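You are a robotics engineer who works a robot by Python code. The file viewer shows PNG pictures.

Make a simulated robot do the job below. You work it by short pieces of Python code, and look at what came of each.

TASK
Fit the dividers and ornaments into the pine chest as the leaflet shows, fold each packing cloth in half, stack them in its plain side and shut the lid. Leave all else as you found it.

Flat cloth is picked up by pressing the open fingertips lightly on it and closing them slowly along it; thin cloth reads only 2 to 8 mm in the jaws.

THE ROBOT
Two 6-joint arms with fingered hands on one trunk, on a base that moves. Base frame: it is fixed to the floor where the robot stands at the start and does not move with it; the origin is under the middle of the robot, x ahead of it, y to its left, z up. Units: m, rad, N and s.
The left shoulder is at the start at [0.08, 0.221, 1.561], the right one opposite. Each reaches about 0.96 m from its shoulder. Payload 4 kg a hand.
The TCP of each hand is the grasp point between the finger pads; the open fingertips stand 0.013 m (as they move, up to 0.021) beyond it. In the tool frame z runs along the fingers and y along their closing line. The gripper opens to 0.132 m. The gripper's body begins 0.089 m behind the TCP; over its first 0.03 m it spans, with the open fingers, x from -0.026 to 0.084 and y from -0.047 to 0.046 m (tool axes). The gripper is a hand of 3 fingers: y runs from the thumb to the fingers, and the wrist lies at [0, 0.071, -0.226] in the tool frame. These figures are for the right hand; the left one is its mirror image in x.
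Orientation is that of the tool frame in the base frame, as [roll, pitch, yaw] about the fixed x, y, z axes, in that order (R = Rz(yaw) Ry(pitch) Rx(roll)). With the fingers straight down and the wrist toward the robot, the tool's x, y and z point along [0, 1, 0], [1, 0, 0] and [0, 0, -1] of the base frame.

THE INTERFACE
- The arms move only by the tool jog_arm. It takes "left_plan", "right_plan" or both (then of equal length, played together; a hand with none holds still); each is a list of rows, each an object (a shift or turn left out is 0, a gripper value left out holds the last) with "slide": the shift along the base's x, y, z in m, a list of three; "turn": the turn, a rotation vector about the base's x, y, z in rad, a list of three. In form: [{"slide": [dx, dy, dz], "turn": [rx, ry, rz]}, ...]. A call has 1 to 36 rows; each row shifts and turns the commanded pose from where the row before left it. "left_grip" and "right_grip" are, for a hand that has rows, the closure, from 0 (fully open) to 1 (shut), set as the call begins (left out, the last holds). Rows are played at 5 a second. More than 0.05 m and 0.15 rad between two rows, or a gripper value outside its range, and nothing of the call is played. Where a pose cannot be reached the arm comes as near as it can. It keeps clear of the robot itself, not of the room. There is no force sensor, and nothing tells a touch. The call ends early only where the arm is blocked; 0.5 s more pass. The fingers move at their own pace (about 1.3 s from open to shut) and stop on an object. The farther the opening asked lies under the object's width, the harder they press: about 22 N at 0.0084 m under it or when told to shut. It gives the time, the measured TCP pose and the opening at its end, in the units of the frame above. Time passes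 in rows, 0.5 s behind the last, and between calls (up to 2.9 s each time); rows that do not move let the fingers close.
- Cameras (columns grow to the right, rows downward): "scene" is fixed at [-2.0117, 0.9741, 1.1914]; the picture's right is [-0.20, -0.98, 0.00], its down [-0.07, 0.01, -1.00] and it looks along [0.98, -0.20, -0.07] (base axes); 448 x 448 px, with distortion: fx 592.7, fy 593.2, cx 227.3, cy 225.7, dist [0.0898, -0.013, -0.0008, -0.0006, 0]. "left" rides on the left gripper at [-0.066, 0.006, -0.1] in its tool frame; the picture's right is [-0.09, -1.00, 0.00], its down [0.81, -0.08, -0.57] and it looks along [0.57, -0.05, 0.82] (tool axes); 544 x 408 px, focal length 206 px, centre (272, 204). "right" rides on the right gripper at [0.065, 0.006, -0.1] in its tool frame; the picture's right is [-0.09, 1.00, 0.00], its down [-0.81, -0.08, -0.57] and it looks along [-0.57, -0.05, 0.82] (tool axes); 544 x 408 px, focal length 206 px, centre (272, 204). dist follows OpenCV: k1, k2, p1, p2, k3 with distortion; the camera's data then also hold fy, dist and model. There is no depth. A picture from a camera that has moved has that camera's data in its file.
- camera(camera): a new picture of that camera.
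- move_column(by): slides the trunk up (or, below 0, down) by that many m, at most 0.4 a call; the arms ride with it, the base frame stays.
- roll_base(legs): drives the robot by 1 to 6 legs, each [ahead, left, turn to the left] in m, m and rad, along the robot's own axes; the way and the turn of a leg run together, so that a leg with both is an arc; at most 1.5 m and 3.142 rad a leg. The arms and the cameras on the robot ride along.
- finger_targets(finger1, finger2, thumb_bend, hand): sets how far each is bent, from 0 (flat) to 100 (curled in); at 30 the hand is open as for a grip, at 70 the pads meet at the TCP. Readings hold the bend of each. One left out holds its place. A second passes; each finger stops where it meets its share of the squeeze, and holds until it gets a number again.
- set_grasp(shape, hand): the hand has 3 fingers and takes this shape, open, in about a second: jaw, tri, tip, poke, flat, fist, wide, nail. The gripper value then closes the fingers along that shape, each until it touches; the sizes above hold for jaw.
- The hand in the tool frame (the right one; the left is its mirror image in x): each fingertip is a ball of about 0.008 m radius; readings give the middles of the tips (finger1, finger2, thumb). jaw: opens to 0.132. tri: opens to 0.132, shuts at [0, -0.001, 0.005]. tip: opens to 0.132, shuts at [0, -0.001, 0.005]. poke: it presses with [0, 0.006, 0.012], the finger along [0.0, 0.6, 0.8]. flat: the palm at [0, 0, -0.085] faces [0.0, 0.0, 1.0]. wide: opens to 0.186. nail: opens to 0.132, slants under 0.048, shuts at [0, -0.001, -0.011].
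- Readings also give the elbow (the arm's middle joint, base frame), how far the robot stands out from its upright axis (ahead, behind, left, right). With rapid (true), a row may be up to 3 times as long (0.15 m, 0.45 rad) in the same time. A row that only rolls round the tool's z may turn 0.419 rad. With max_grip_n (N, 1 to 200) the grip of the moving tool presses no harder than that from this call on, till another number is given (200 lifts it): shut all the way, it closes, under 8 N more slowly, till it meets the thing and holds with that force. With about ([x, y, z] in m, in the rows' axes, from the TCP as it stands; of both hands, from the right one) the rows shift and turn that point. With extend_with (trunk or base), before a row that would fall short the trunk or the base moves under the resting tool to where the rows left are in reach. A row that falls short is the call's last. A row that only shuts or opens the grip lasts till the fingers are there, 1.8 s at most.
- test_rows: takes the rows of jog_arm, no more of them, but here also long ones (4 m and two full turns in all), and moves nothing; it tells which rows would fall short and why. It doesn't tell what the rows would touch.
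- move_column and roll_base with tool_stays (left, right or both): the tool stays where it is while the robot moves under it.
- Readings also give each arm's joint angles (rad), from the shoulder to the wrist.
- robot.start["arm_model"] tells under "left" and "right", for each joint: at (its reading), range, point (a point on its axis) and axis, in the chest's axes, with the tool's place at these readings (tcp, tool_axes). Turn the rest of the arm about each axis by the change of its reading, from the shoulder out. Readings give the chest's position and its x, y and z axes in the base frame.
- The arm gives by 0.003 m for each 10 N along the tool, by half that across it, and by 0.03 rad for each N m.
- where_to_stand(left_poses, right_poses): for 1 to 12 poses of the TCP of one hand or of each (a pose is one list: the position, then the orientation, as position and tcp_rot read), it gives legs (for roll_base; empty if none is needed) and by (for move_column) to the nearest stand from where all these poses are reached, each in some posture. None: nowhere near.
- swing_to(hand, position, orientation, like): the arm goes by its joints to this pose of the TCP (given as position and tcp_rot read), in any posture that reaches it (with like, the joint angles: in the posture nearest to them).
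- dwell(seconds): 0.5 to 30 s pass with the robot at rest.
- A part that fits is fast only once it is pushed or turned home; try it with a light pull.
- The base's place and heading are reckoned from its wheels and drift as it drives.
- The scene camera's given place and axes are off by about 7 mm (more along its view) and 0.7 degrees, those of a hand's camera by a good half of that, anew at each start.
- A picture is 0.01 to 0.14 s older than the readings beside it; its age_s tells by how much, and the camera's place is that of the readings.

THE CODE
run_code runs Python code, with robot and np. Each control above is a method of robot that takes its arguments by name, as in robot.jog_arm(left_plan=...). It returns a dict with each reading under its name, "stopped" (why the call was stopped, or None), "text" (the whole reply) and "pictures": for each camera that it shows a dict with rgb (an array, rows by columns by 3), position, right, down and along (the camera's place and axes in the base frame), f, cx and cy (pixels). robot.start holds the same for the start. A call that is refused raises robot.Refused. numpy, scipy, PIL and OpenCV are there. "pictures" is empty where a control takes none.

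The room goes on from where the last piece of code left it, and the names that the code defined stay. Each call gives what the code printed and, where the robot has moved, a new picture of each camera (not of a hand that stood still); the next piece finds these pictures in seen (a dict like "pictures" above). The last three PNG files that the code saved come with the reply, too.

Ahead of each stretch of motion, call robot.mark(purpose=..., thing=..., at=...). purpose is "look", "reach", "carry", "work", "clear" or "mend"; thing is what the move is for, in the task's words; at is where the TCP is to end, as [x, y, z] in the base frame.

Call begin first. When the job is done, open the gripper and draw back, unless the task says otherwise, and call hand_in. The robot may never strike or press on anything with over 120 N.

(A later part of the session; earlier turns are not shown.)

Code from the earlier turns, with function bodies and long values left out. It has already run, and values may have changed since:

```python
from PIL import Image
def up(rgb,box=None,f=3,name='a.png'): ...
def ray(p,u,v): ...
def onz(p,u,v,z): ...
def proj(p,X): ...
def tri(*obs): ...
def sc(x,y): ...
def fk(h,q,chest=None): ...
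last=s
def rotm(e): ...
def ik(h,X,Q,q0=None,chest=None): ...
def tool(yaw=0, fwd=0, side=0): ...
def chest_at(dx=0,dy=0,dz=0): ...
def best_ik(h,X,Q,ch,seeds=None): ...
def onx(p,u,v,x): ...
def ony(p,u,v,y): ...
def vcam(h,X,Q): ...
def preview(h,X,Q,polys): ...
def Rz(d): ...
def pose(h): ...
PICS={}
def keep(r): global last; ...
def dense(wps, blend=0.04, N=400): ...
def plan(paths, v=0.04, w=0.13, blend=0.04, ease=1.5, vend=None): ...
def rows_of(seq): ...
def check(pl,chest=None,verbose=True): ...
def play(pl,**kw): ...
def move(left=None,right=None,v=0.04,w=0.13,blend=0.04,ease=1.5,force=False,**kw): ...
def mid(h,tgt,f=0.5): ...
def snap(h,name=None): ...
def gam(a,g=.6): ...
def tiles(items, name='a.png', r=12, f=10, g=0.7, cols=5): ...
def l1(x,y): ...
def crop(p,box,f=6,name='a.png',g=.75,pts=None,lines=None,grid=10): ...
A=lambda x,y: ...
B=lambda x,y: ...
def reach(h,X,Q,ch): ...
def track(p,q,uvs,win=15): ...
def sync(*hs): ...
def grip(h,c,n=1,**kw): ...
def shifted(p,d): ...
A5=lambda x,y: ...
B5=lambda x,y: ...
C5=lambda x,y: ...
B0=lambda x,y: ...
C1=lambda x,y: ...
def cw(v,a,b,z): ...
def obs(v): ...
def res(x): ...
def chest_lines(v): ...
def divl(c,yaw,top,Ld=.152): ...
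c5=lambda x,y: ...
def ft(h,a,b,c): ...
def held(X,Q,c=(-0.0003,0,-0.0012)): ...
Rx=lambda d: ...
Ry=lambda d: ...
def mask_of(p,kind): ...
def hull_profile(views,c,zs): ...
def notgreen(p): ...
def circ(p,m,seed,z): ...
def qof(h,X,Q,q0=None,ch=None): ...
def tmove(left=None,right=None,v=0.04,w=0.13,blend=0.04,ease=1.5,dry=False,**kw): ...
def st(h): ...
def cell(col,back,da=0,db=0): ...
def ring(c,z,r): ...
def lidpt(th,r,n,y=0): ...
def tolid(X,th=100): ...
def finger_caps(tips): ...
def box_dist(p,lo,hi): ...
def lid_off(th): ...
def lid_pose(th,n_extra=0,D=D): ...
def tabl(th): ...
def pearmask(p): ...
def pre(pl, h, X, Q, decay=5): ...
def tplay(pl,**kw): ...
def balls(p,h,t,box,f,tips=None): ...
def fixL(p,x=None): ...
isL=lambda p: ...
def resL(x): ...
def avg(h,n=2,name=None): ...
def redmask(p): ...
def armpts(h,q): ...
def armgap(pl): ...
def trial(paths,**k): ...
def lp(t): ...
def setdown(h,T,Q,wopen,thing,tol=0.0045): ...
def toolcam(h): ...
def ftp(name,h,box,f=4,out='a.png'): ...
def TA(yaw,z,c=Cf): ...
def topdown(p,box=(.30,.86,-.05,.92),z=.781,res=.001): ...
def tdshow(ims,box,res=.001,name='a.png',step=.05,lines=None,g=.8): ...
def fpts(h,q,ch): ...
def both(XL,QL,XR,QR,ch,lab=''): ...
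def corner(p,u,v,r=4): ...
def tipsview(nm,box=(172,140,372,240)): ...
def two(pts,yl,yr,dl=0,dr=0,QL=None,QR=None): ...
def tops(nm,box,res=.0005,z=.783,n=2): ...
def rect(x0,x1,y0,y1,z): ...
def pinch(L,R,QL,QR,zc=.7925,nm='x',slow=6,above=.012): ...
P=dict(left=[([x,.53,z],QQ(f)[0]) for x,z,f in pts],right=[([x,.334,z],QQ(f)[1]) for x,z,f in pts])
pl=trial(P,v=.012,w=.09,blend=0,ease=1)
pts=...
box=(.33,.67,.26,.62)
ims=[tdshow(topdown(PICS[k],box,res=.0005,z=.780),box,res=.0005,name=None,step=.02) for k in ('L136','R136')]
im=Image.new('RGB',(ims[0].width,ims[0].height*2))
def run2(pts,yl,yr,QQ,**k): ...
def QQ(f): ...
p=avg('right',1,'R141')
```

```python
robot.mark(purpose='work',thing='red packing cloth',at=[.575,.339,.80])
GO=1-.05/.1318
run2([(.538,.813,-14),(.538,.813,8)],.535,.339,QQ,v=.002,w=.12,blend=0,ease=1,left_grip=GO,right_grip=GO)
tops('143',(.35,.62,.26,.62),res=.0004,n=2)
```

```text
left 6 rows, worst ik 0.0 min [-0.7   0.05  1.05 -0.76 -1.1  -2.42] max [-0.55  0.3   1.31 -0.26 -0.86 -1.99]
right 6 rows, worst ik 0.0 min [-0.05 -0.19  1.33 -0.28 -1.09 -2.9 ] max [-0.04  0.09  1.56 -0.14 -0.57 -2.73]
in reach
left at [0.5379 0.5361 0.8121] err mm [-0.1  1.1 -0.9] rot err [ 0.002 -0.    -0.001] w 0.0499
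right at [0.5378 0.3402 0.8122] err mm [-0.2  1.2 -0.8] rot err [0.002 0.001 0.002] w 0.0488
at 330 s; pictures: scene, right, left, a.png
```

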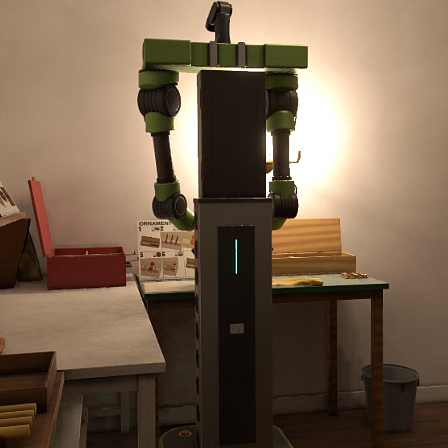

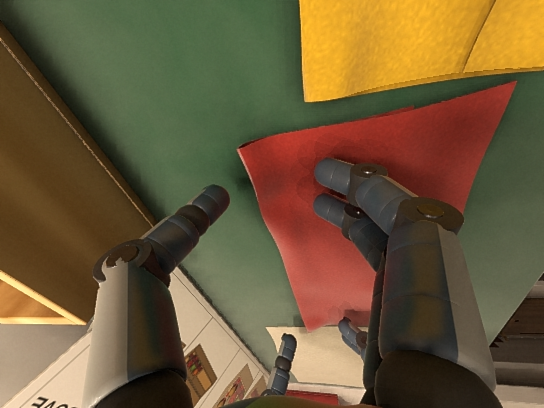

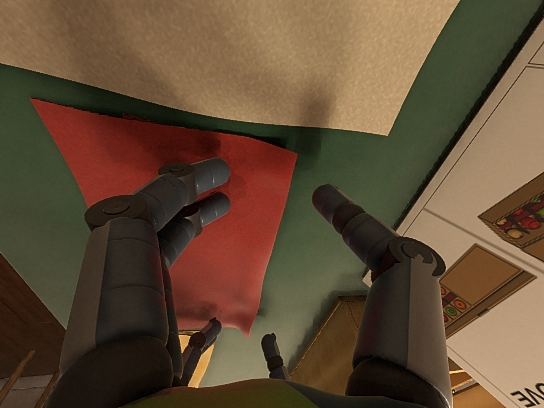

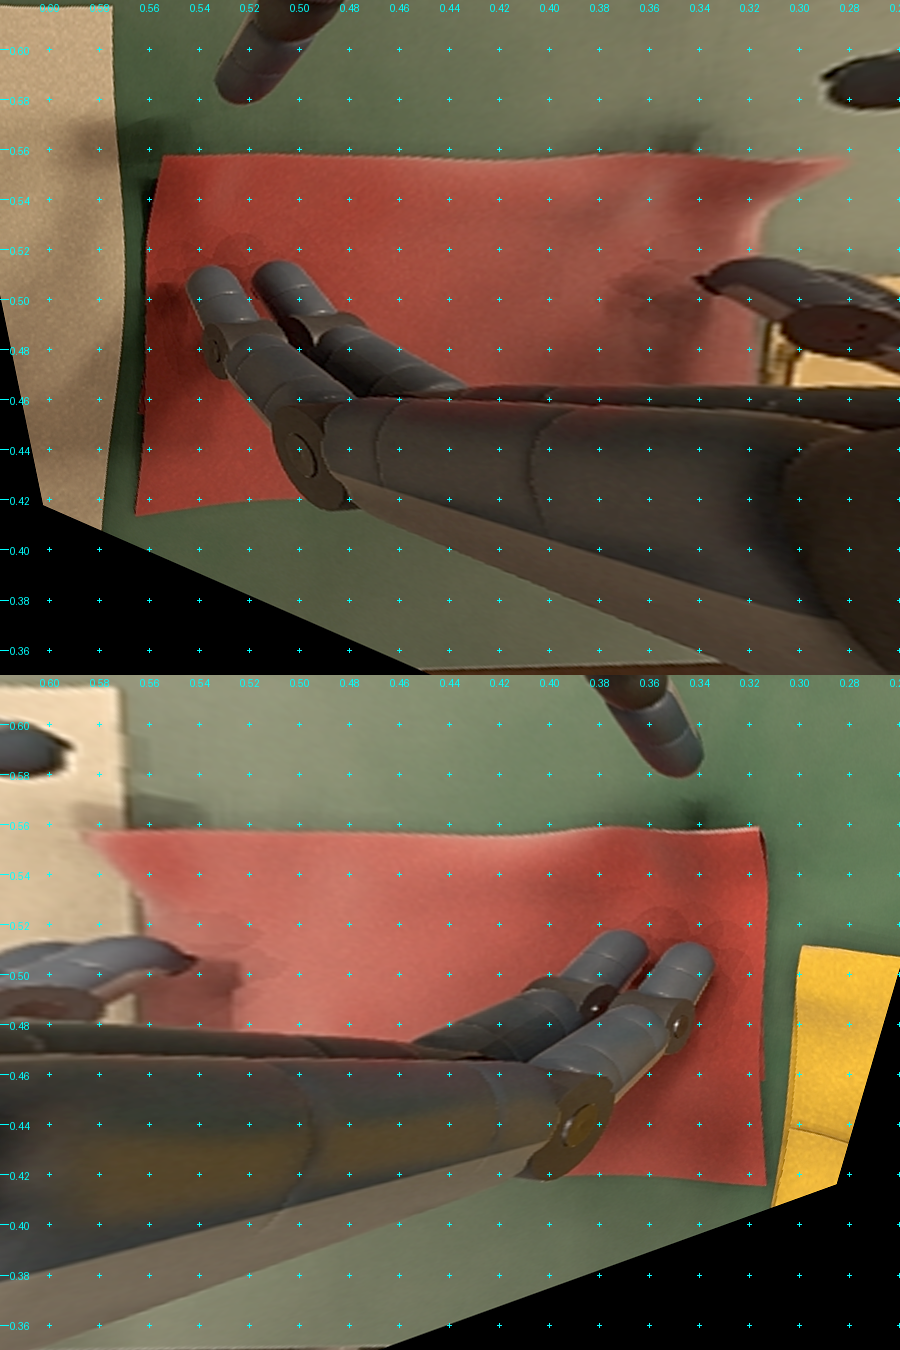

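```python
run2([(.538,.8015,8)],.535,.339,QQ,v=.004,blend=0,ease=1)
run2([(.578,.8015,8)],.535,.339,QQ,v=.008,blend=0,ease=1)
tops('144',(.35,.62,.26,.62),res=.0004,n=2)
```

```text
left 4 rows, worst ik 0.0 min [-0.7   0.05  1.26 -0.78 -0.86 -1.99] max [-0.7   0.06  1.31 -0.76 -0.83 -1.95]
right 4 rows, worst ik 0.0 min [-0.05 -0.19  1.52 -0.3  -0.57 -2.73] max [-0.05 -0.18  1.56 -0.28 -0.54 -2.71]
in reach
left at [0.5379 0.5364 0.8014] err mm [-0.1  1.4 -0.1] rot err [ 0.002 -0.    -0.001] w 0.0499
right at [0.5375 0.3407 0.8015] err mm [-0.5  1.7  0. ] rot err [0.002 0.001 0.002] w 0.0488
left 7 rows, worst ik 0.0 min [-0.7   0.06  1.15 -0.78 -0.83 -1.99] max [-0.64  0.16  1.26 -0.77 -0.77 -1.95]
right 7 rows, worst ik 0.0 min [-0.05 -0.18  1.41 -0.3  -0.54 -2.72] max [-0.05 -0.07  1.52 -0.29 -0.54 -2.71]
in reach
left at [0.5775 0.5358 0.8013] err mm [-0.5  0.8 -0.2] rot err [ 0.002  0.002 -0.001] w 0.0498
right at [0.5773 0.3405 0.8013] err mm [-0.7  1.5 -0.2] rot err [0.002 0.003 0.002] w 0.049
at 333 s; pictures: scene, right, left, a.png
```

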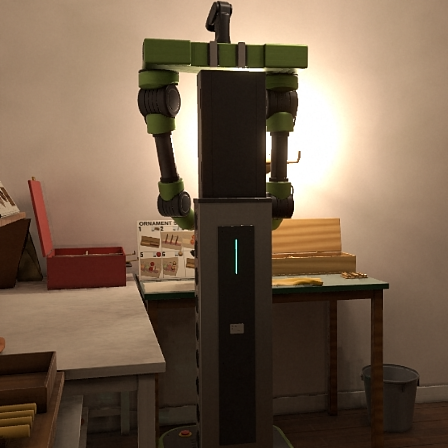

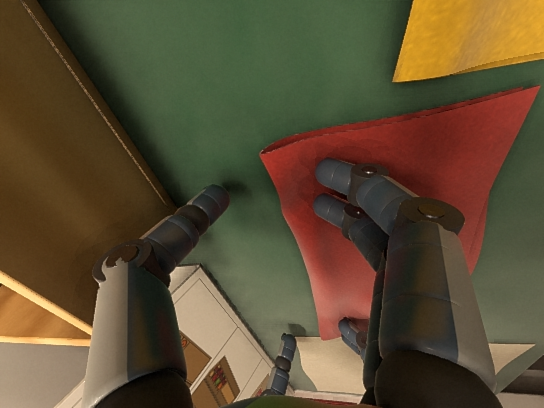

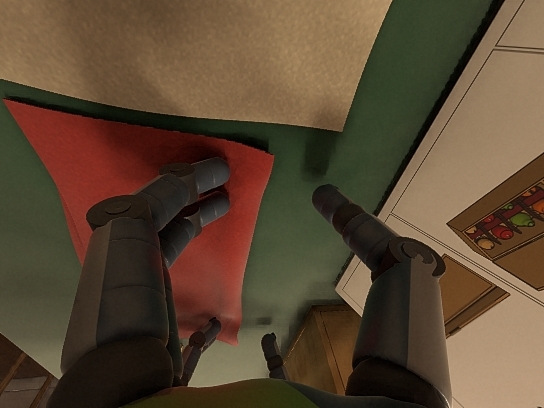

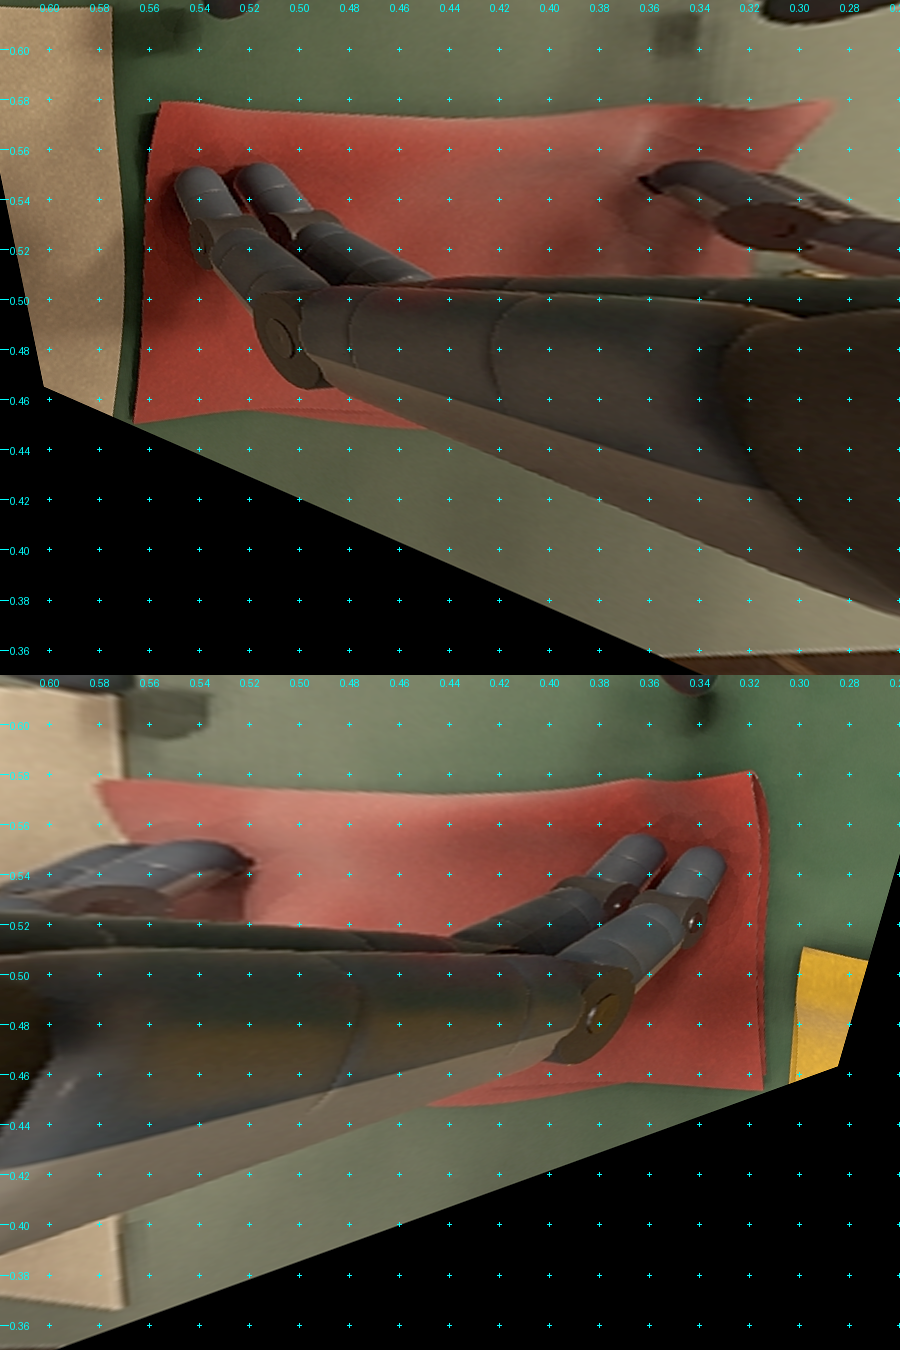

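```python
robot.mark(purpose='reach',thing='white packing cloth',at=[.488,.60,.793])
def QW(f): return tool(-168,f),tool(176,f)
P=dict(left=[([.575,.537,.845],QQ(6)[0]),([.495,.76,.865],QW(0)[0]),([.488,.792,.845],QW(-1)[0])],right=[([.575,.341,.845],QQ(6)[1]),([.495,.568,.865],QW(0)[1]),([.488,.60,.845],QW(-1)[1])])
pl=trial(P,v=[.02,.045,.03],blend=.025); print(armgap(pl)); play(pl)
tops('145',(.33,.68,.50,.92),res=.0005,z=.780)
crop(PICS['R145'],(180,290,400,408),4.8,'b.png'); 
```

```text
left 11 rows, worst ik 0.0 min [-0.64 -0.26  1.15 -0.77 -0.92 -2.86] max [ 0.    0.16  1.79 -0.18 -0.77 -1.99]
right 11 rows, worst ik 0.0 min [-0.77 -0.12  1.41 -0.56 -1.08 -2.76] max [-0.05  0.03  1.64 -0.25 -0.54 -2.14]
in reach
0.172
left at [0.488  0.7937 0.8441] err mm [ 0.   1.7 -0.9] rot err [-0.003 -0.005 -0.004] w 0.0498
right at [0.4873 0.6018 0.8452] err mm [-0.7  1.8  0.2] rot err [-0.001 -0.004  0.002] w 0.0489
at 336 s; pictures: scene, right, left, a.png, b.png
```

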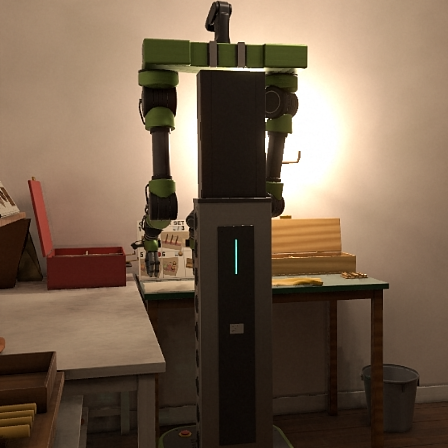

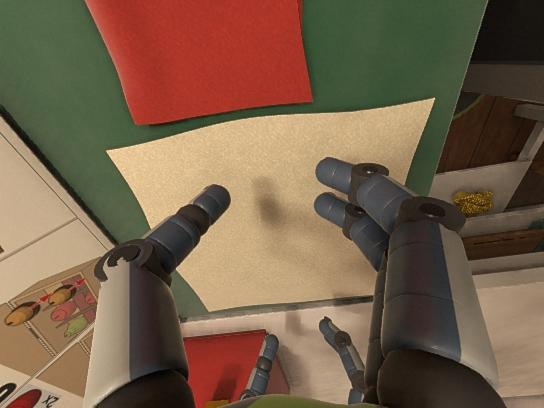

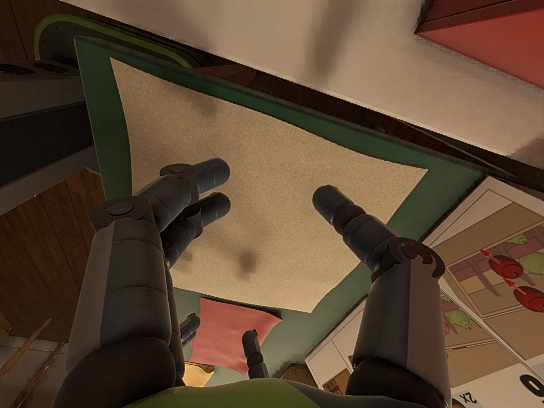

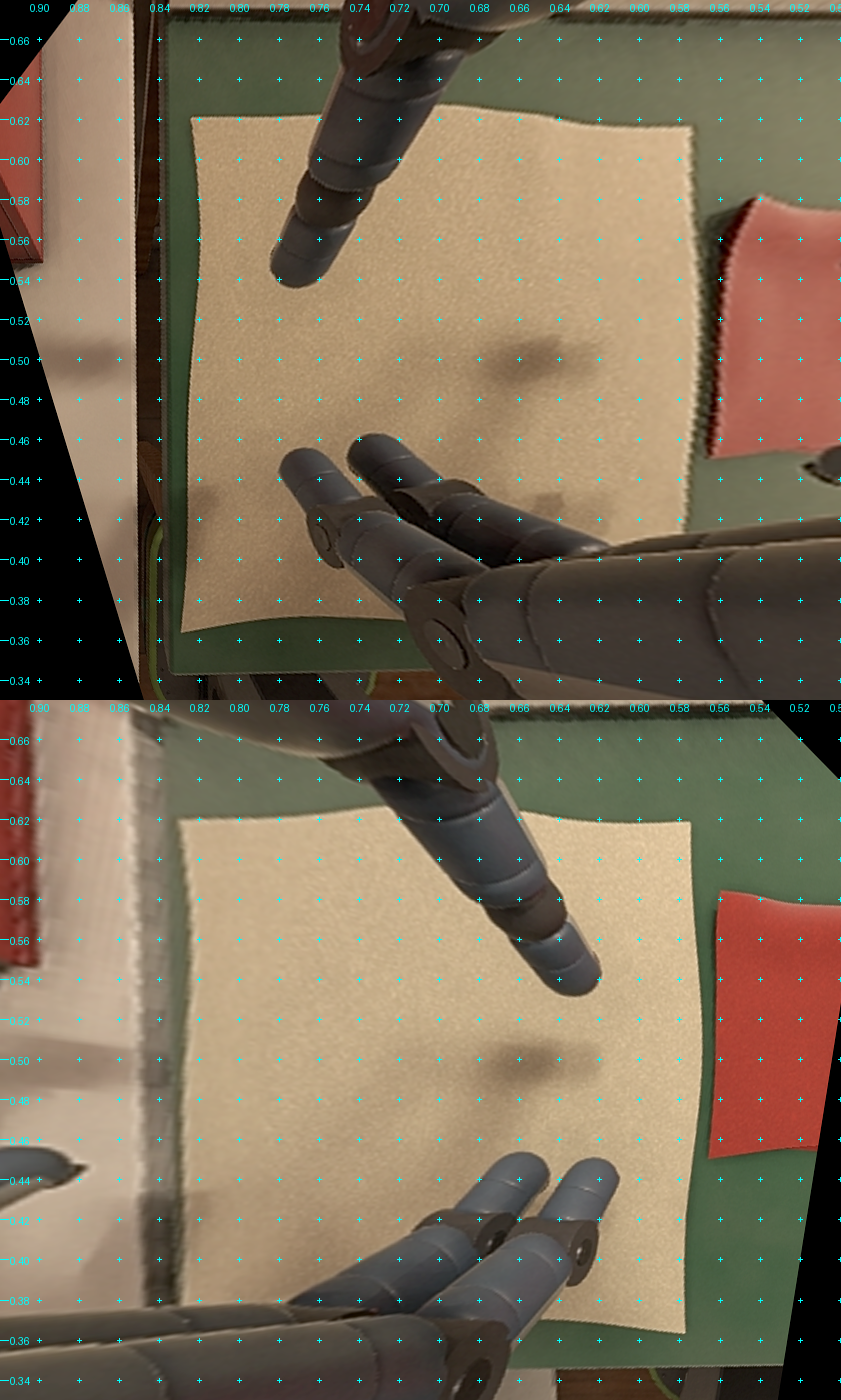

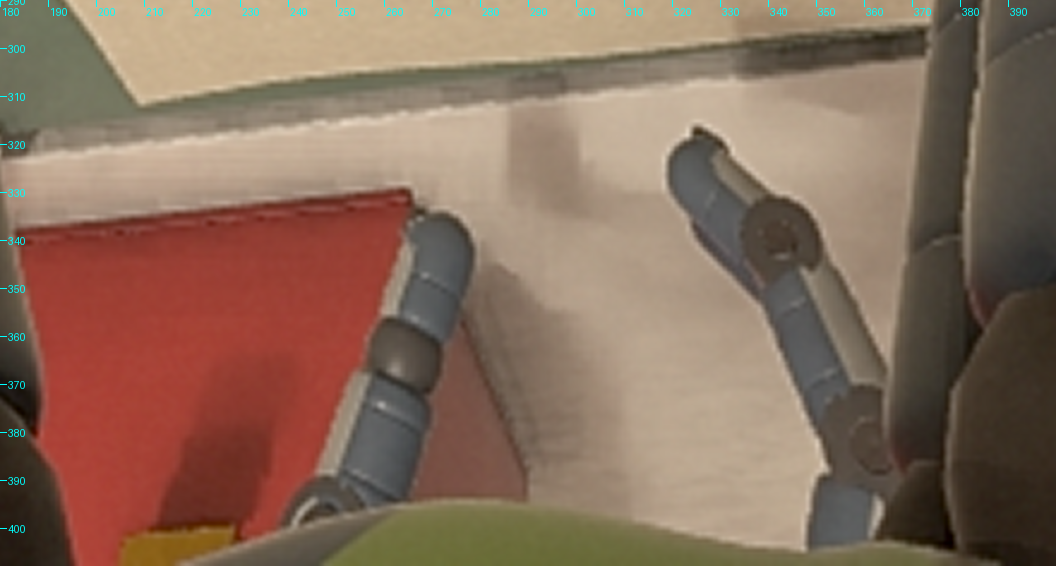

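```python
robot.mark(purpose='work',thing='white packing cloth',at=[.512,.598,.812])
pinch([.490,.7935],[.487,.597],QW(-1)[0],QW(-1)[1],nm='146')
```

```text
left 6 rows, worst ik 0.0 min [-0.   -0.26  1.56 -0.21 -0.84 -2.86] max [ 0.   -0.22  1.76 -0.18 -0.69 -2.82]
right 6 rows, worst ik 0.0 min [-0.77  0.03  1.28 -0.61 -1.08 -2.15] max [-0.76  0.06  1.48 -0.56 -0.94 -2.04]
in reach
left at [0.4903 0.7953 0.7953] err mm [0.3 1.8 2.8] rot err [-0.002 -0.007 -0.004] w 0.0499
right at [0.4871 0.5989 0.7956] err mm [0.1 1.9 3.1] rot err [ 0.001 -0.009 -0.   ] w 0.0489
left width 0.0278 [[-0.0122, 0.0215, 0.0058], [0.0118, 0.0099, 0.0059], [-0.0001, -0.0313, 0.0052]] [62.0, 68.0, 57.0] [0.4913, 0.7952, 0.7959] t 339.6
right width 0.0291 [[0.012, 0.0151, 0.0049], [-0.0125, 0.0155, 0.0057], [0.0, -0.0303, 0.0039]] [66.0, 66.0, 57.0] [0.4875, 0.6002, 0.7954] t 339.6
left width 0.015 [[-0.0116, 0.0061, 0.0018], [0.0119, -0.0001, 0.0012], [-0.0003, -0.0145, 0.0003]] [72.0, 74.0, 63.0] [0.4901, 0.795, 0.7933] t 340.5
right width 0.0139 [[0.012, 0.0039, 0.003], [-0.0111, 0.0047, 0.0032], [-0.0004, -0.0142, -0.0002]] [72.0, 72.0, 64.0] [0.4864, 0.5994, 0.7939] t 340.5
at 341 s; pictures: scene, right, left, a.png
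```

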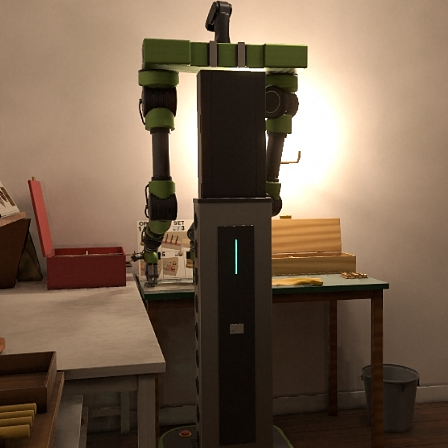

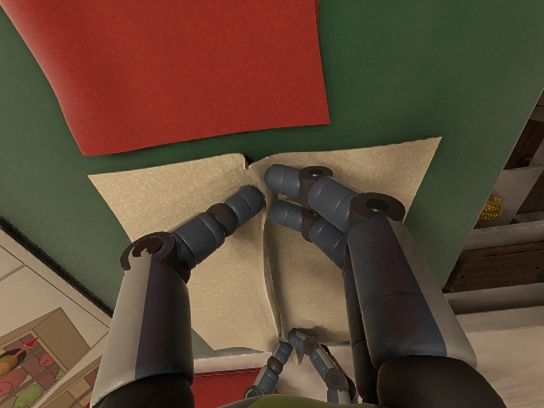

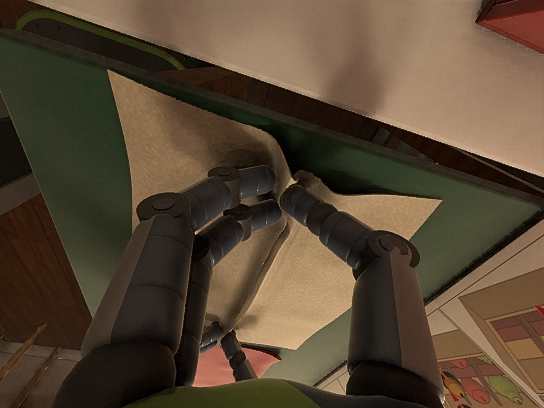

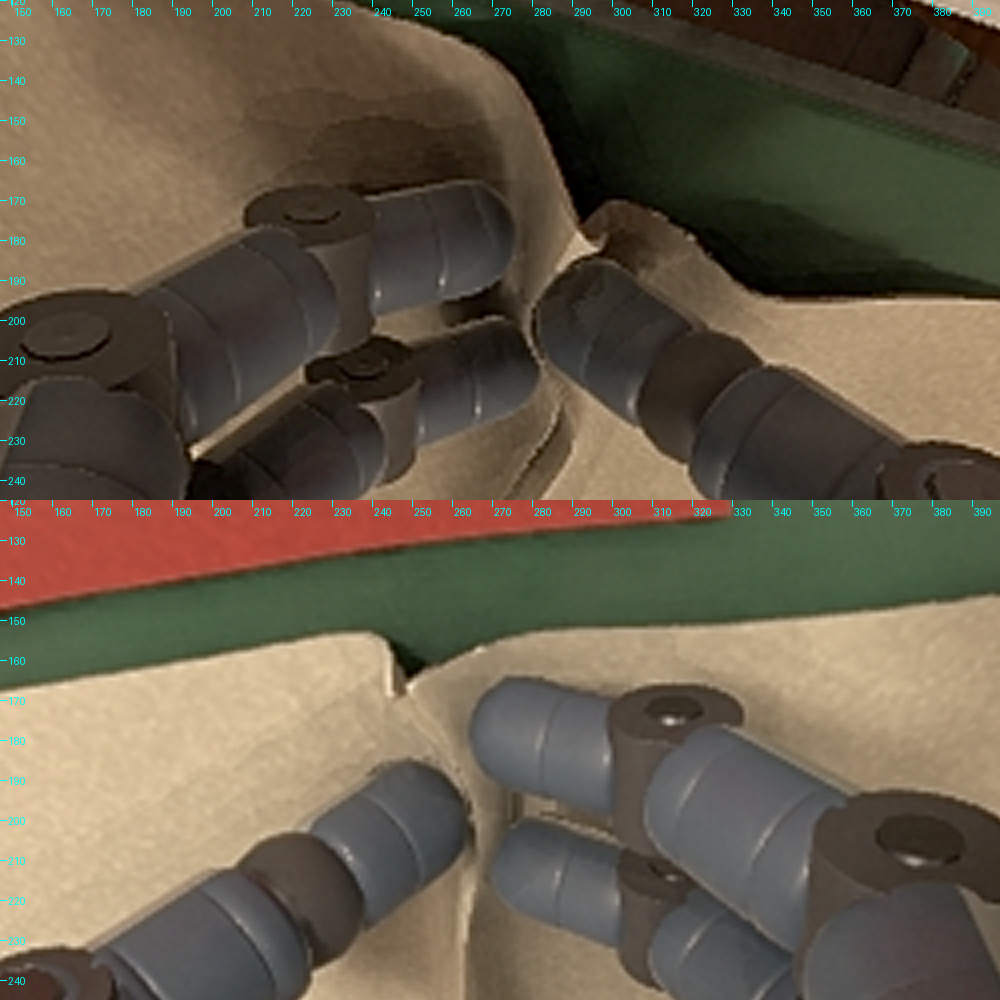

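```python
pl=plan(dict(left=[([.492,.7935,.825],QW(0)[0])],right=[([.489,.597,.825],QW(0)[1])]),v=.009,blend=0,ease=1)
for h in pl: pl[h]=[pl[h][0]]*3+pl[h][1:]
play(pl); st('left'); st('right')
tipsview('147',(147,120,397,245))
```

```text
left at [0.4915 0.795  0.8245] err mm [-0.5  1.5 -0.5] rot err [-0.001 -0.004 -0.006] w 0.0073
right at [0.4885 0.5989 0.8249] err mm [-0.5  1.9 -0.1] rot err [-0.003 -0.001  0.004] w 0.0084
left width 0.0073 [[-0.0122, 0.0044, 0.0028], [0.0121, 0.0, 0.0033], [-0.001, -0.0143, 0.0021]] [72.0, 73.0, 65.0] [0.4915, 0.795, 0.8245] t 342.6
right width 0.0084 [[0.0121, 0.0021, 0.0039], [-0.0115, 0.0027, 0.0026], [-0.0001, -0.0131, 0.0021]] [72.0, 72.0, 65.0] [0.4885, 0.5989, 0.8249] t 342.6
at 343 s; pictures: scene, right, left, a.png
```

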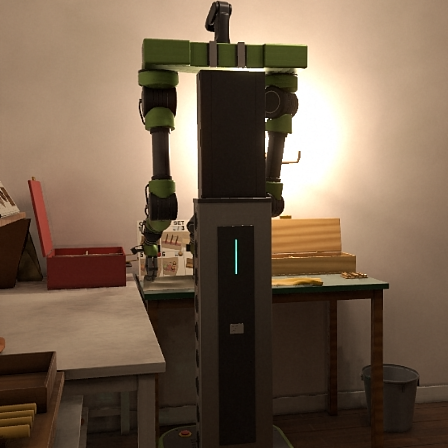

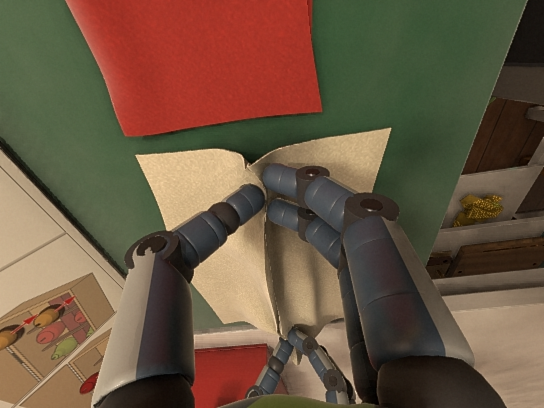

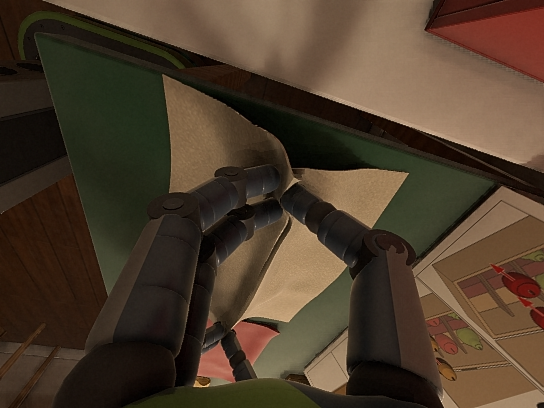

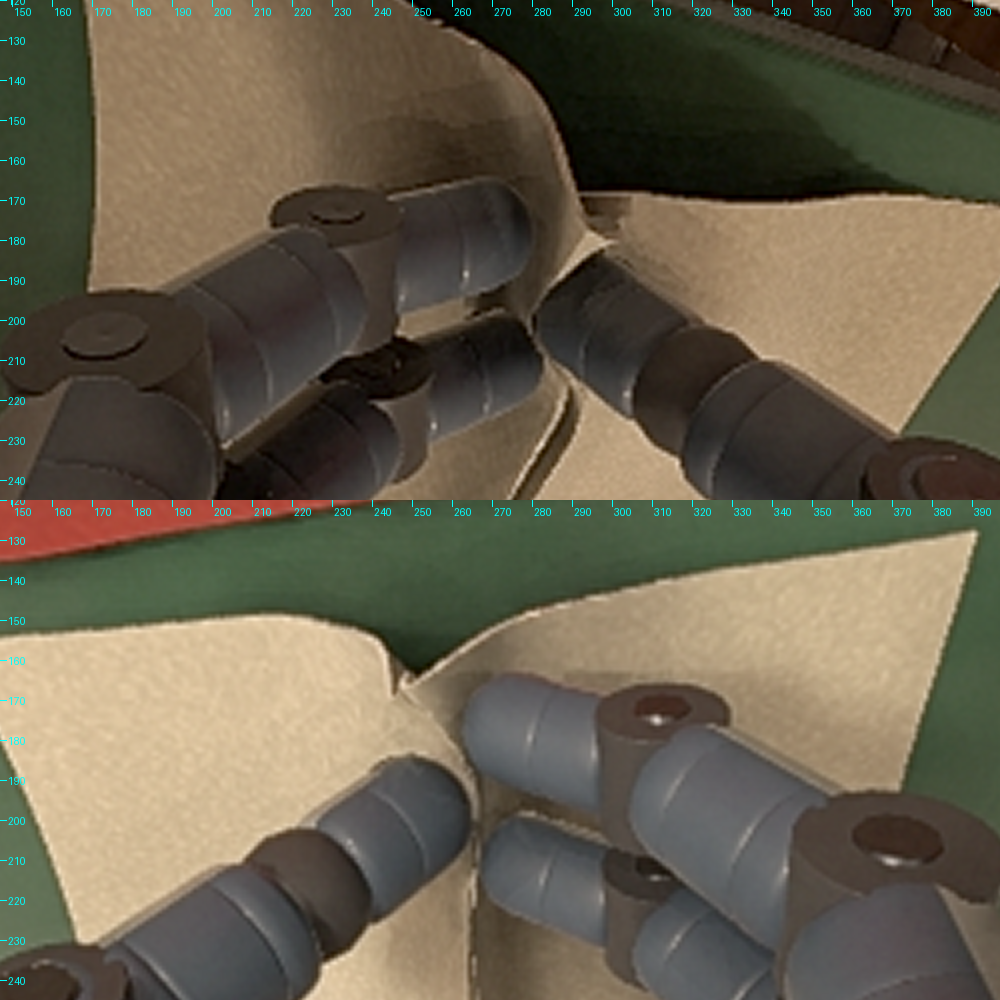

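```python
def QW(f): return tool(-166,f),tool(176,f)
run2([(.465,.905,0),(.388,.932,0)],.7925,.598,QW,v=.025,blend=.04,ease=2.5); st('left'); st('right')
tipsview('148',(122,90,422,240)); Image.open('a.png').save('b.png')
assert min(last['left_grip_width'],last['right_grip_width'])>.003
run2([(.405,.892,-4),(.45,.85,-10),(.512,.812,-15)],.7925,.598,QW,v=.018,blend=.02)
tops('149',(.34,.60,.53,.89),res=.0004,n=2)
```

```text
left 9 rows, worst ik 0.0 min [-0.02 -0.56  1.68 -0.2  -0.99 -2.84] max [ 0.   -0.24  2.21 -0.19 -0.76 -2.83]
right 9 rows, worst ik 0.0 min [-0.99 -0.16  1.41 -0.6  -1.41 -2.17] max [-0.77  0.03  1.93 -0.56 -1.02 -2.09]
in reach
left at [0.3879 0.794  0.9317] err mm [-0.1  1.5 -0.3] rot err [-0.003  0.001  0.001] w 0.0065
right at [0.3873 0.6003 0.9319] err mm [-0.7  2.3 -0.1] rot err [-0.004 -0.005  0.002] w 0.0083
left width 0.0065 [[-0.0122, 0.0044, 0.0028], [0.0114, -0.0018, 0.0047], [-0.0001, -0.0147, 0.0021]] [72.0, 73.0, 65.0] [0.3879, 0.794, 0.9317] t 344.8
right width 0.0083 [[0.0121, 0.0021, 0.0039], [-0.0115, 0.0027, 0.0026], [-0.0001, -0.0131, 0.0021]] [72.0, 72.0, 65.0] [0.3873, 0.6003, 0.9319] t 344.8
left 12 rows, worst ik 0.0 min [-0.01 -0.56  1.46 -0.2  -1.04 -2.85] max [-0.01 -0.03  2.21 -0.19 -0.98 -2.83]
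right 12 rows, worst ik 0.0 min [-0.99 -0.16  1.16 -0.6  -1.41 -2.33] max [-0.64  0.22  1.92 -0.33 -1.08 -2.09]
in reach
left at [0.5116 0.7943 0.8117] err mm [-0.4  1.8 -0.3] rot err [-0.001 -0.004  0.001] w 0.0065
right at [0.5112 0.5999 0.8119] err mm [-0.8  1.9 -0.1] rot err [ 0.001 -0.003  0.004] w 0.0079
at 349 s; pictures: scene, right, left, b.png, a.png
```

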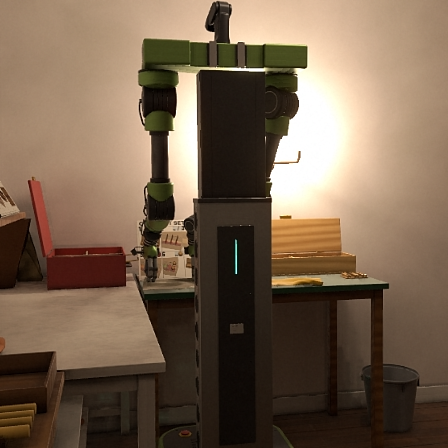

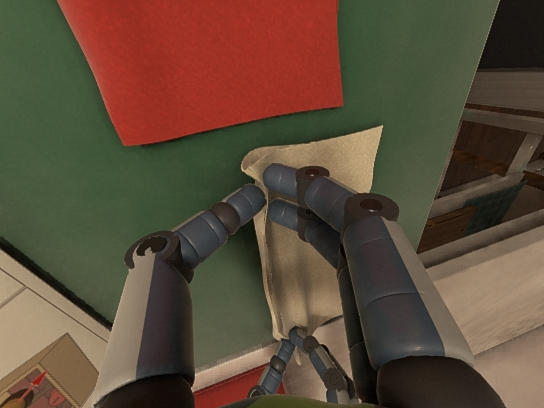

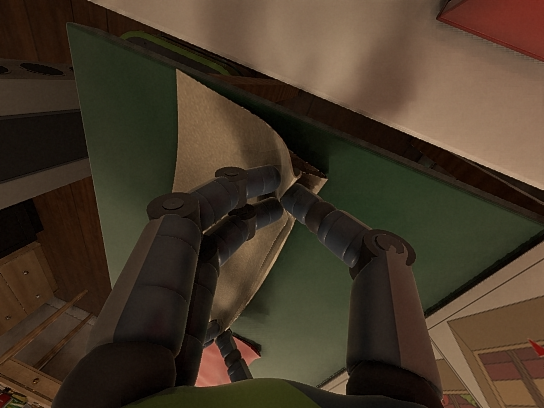

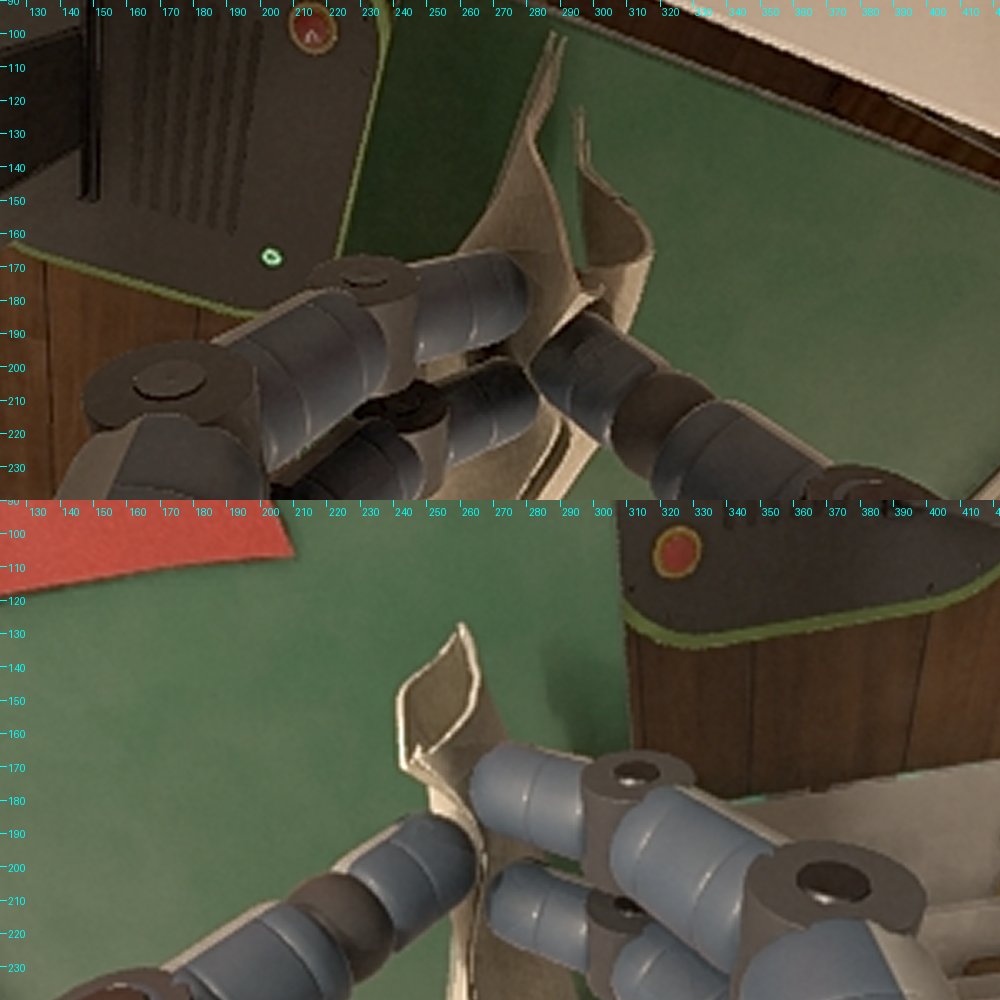

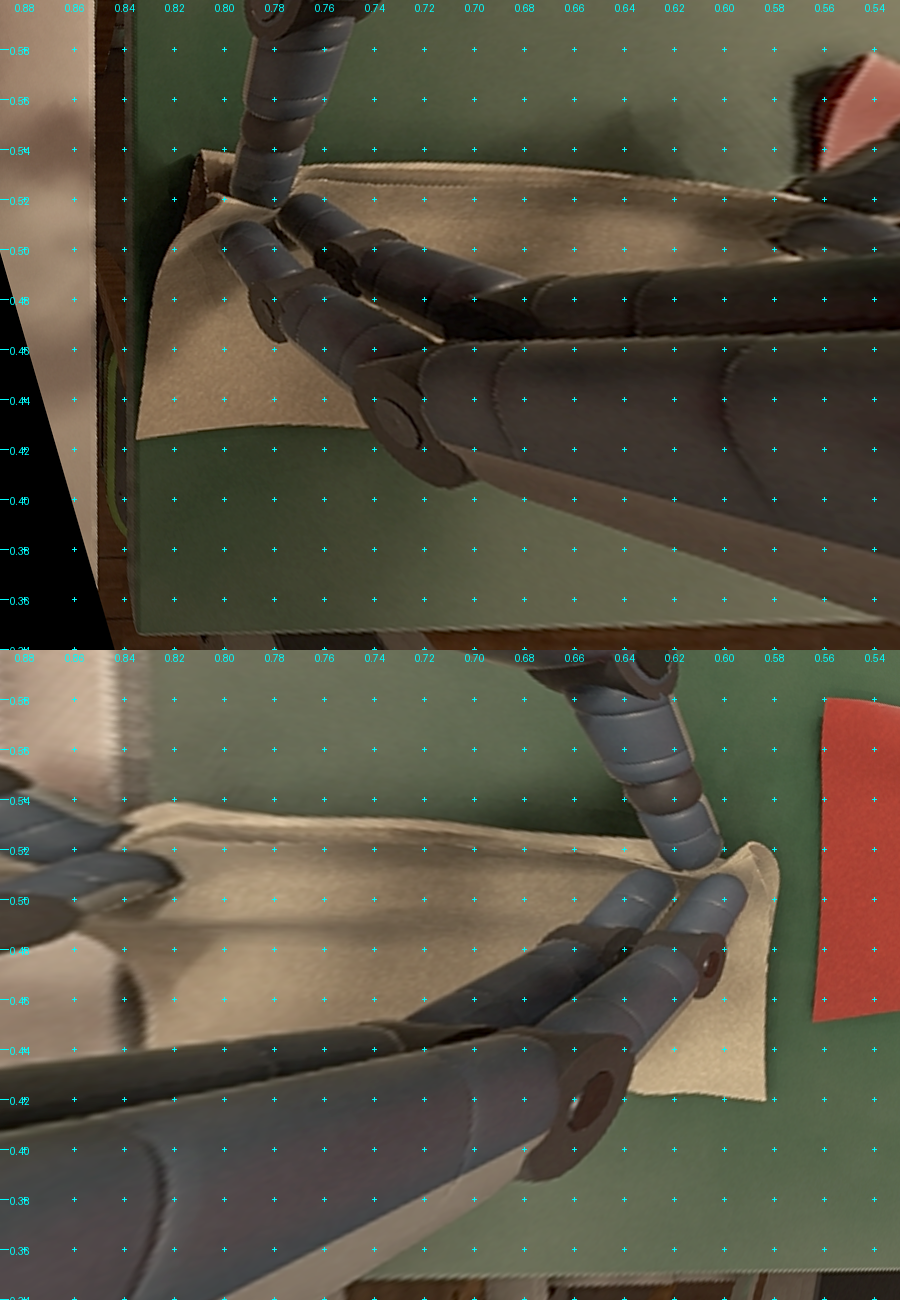

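```python
run2([(.515,.813,-10),(.515,.814,8)],.7925,.598,QW,v=.002,w=.12,blend=0,ease=1,left_grip=GO,right_grip=GO)
tops('150',(.34,.60,.53,.89),res=.0004,n=3)
im=Image.new('RGB',(1080,1200))
im.paste(crop(PICS['L150'],(90,50,360,200),4,None,g=.55),(0,0)); im.paste(crop(PICS['R150'],(190,90,460,240),4,None,g=.8),(0,600)); im.save('b.png')
```

```text
left 6 rows, worst ik 0.0 min [-0.01 -0.25  1.47 -0.31 -1.03 -2.85] max [-0.01 -0.03  1.62 -0.19 -0.57 -2.69]
right 6 rows, worst ik 0.0 min [-0.78  0.04  1.17 -0.78 -1.08 -2.33] max [-0.64  0.22  1.33 -0.33 -0.9  -1.94]
in reach
left at [0.5149 0.7945 0.8132] err mm [-0.1  2.  -0.8] rot err [-0.005  0.002 -0.001] w 0.0495
right at [0.5143 0.5996 0.8136] err mm [-0.7  1.6 -0.4] rot err [ 0.    -0.     0.003] w 0.0499
at 352 s; pictures: scene, right, left, a.png, b.png
```

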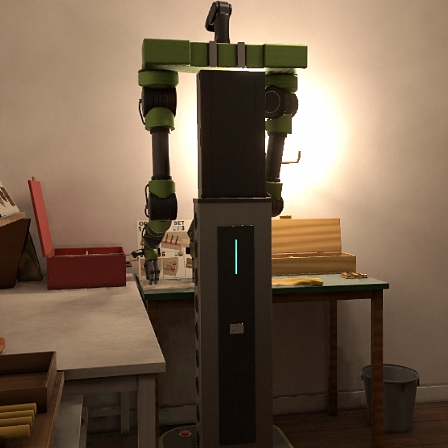

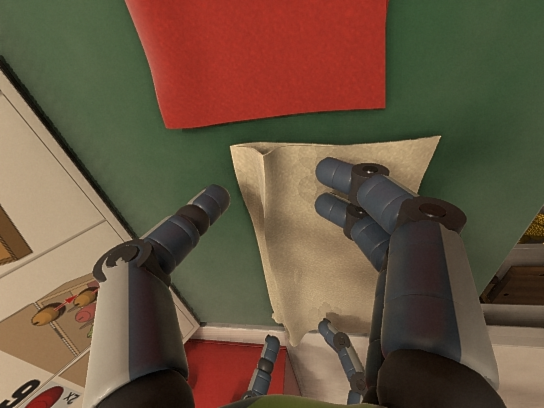

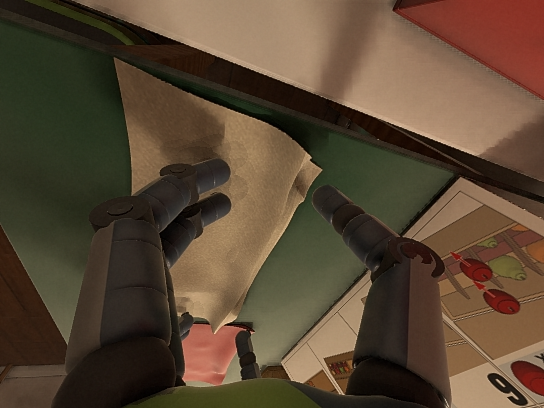

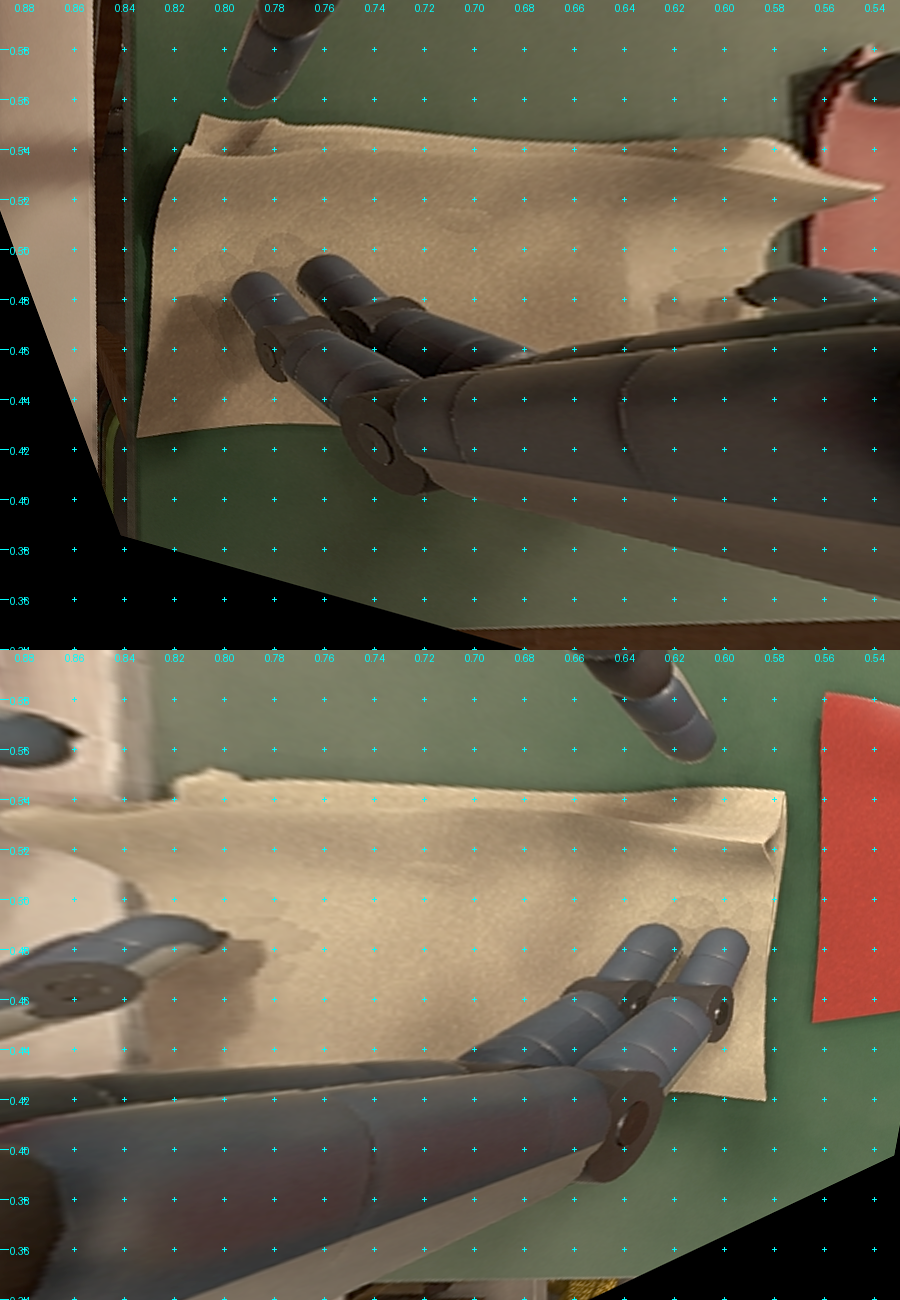

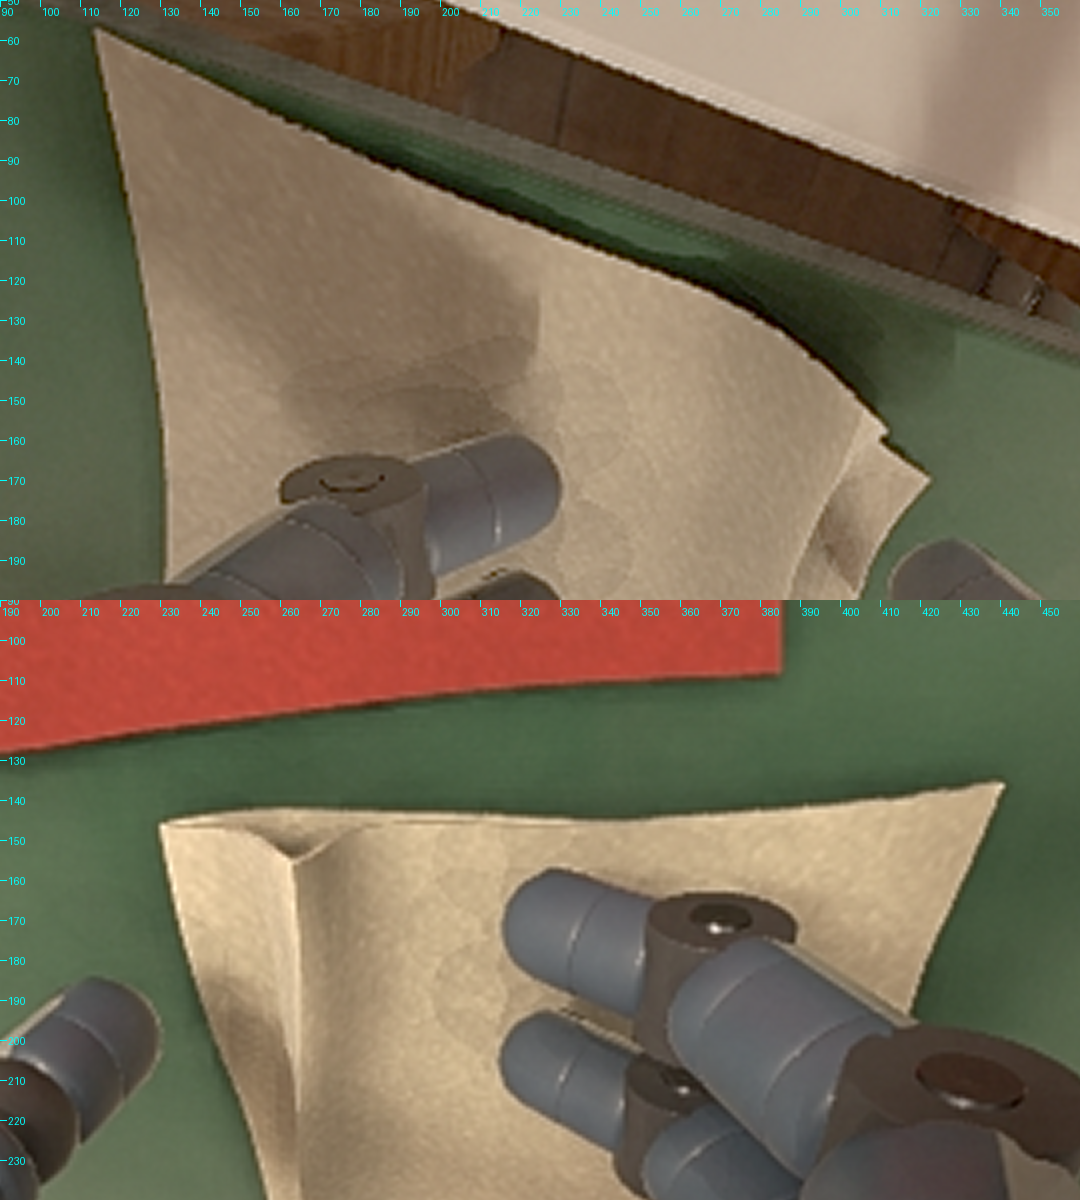

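```python
run2([(.522,.8008,8)],.7925,.599,QW,v=.005,blend=0,ease=1)
run2([(.492,.8008,8)],.7925,.599,QW,v=.008,blend=0,ease=1)
tops('151',(.34,.60,.53,.89),res=.0004,n=3)
im=Image.new('RGB',(1080,1200))
im.paste(crop(PICS['L151'],(90,50,390,216),3.6,None,g=.55),(0,0)); im.paste(crop(PICS['R151'],(170,90,470,256),3.6,None,g=.8),(0,600)); im.save('b.png')
```

```text
left 4 rows, worst ik 0.0 min [-0.01 -0.25  1.55 -0.32 -0.57 -2.69] max [-0.01 -0.22  1.62 -0.31 -0.54 -2.67]
right 4 rows, worst ik 0.0 min [-0.78  0.04  1.26 -0.8  -0.9  -1.94] max [-0.77  0.07  1.33 -0.78 -0.86 -1.91]
in reach
left at [0.5217 0.7941 0.8011] err mm [-0.3  1.6  0.3] rot err [-0.005  0.004 -0.001] w 0.0499
right at [0.5209 0.6003 0.801 ] err mm [-1.1  1.3  0.2] rot err [0.    0.002 0.003] w 0.0504
left 5 rows, worst ik 0.0 min [-0.01 -0.29  1.55 -0.33 -0.54 -2.67] max [-0.01 -0.22  1.61 -0.32 -0.53 -2.66]
right 5 rows, worst ik 0.0 min [-0.82  0.01  1.25 -0.81 -0.91 -1.91] max [-0.77  0.07  1.32 -0.8  -0.86 -1.87]
in reach
left at [0.4929 0.794  0.8008] err mm [0.9 1.5 0. ] rot err [-0.005  0.002 -0.001] w 0.0492
right at [0.4916 0.6003 0.8011] err mm [-0.4  1.3  0.3] rot err [0.    0.002 0.003] w 0.049
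at 355 s; pictures: scene, right, left, a.png, b.png
```

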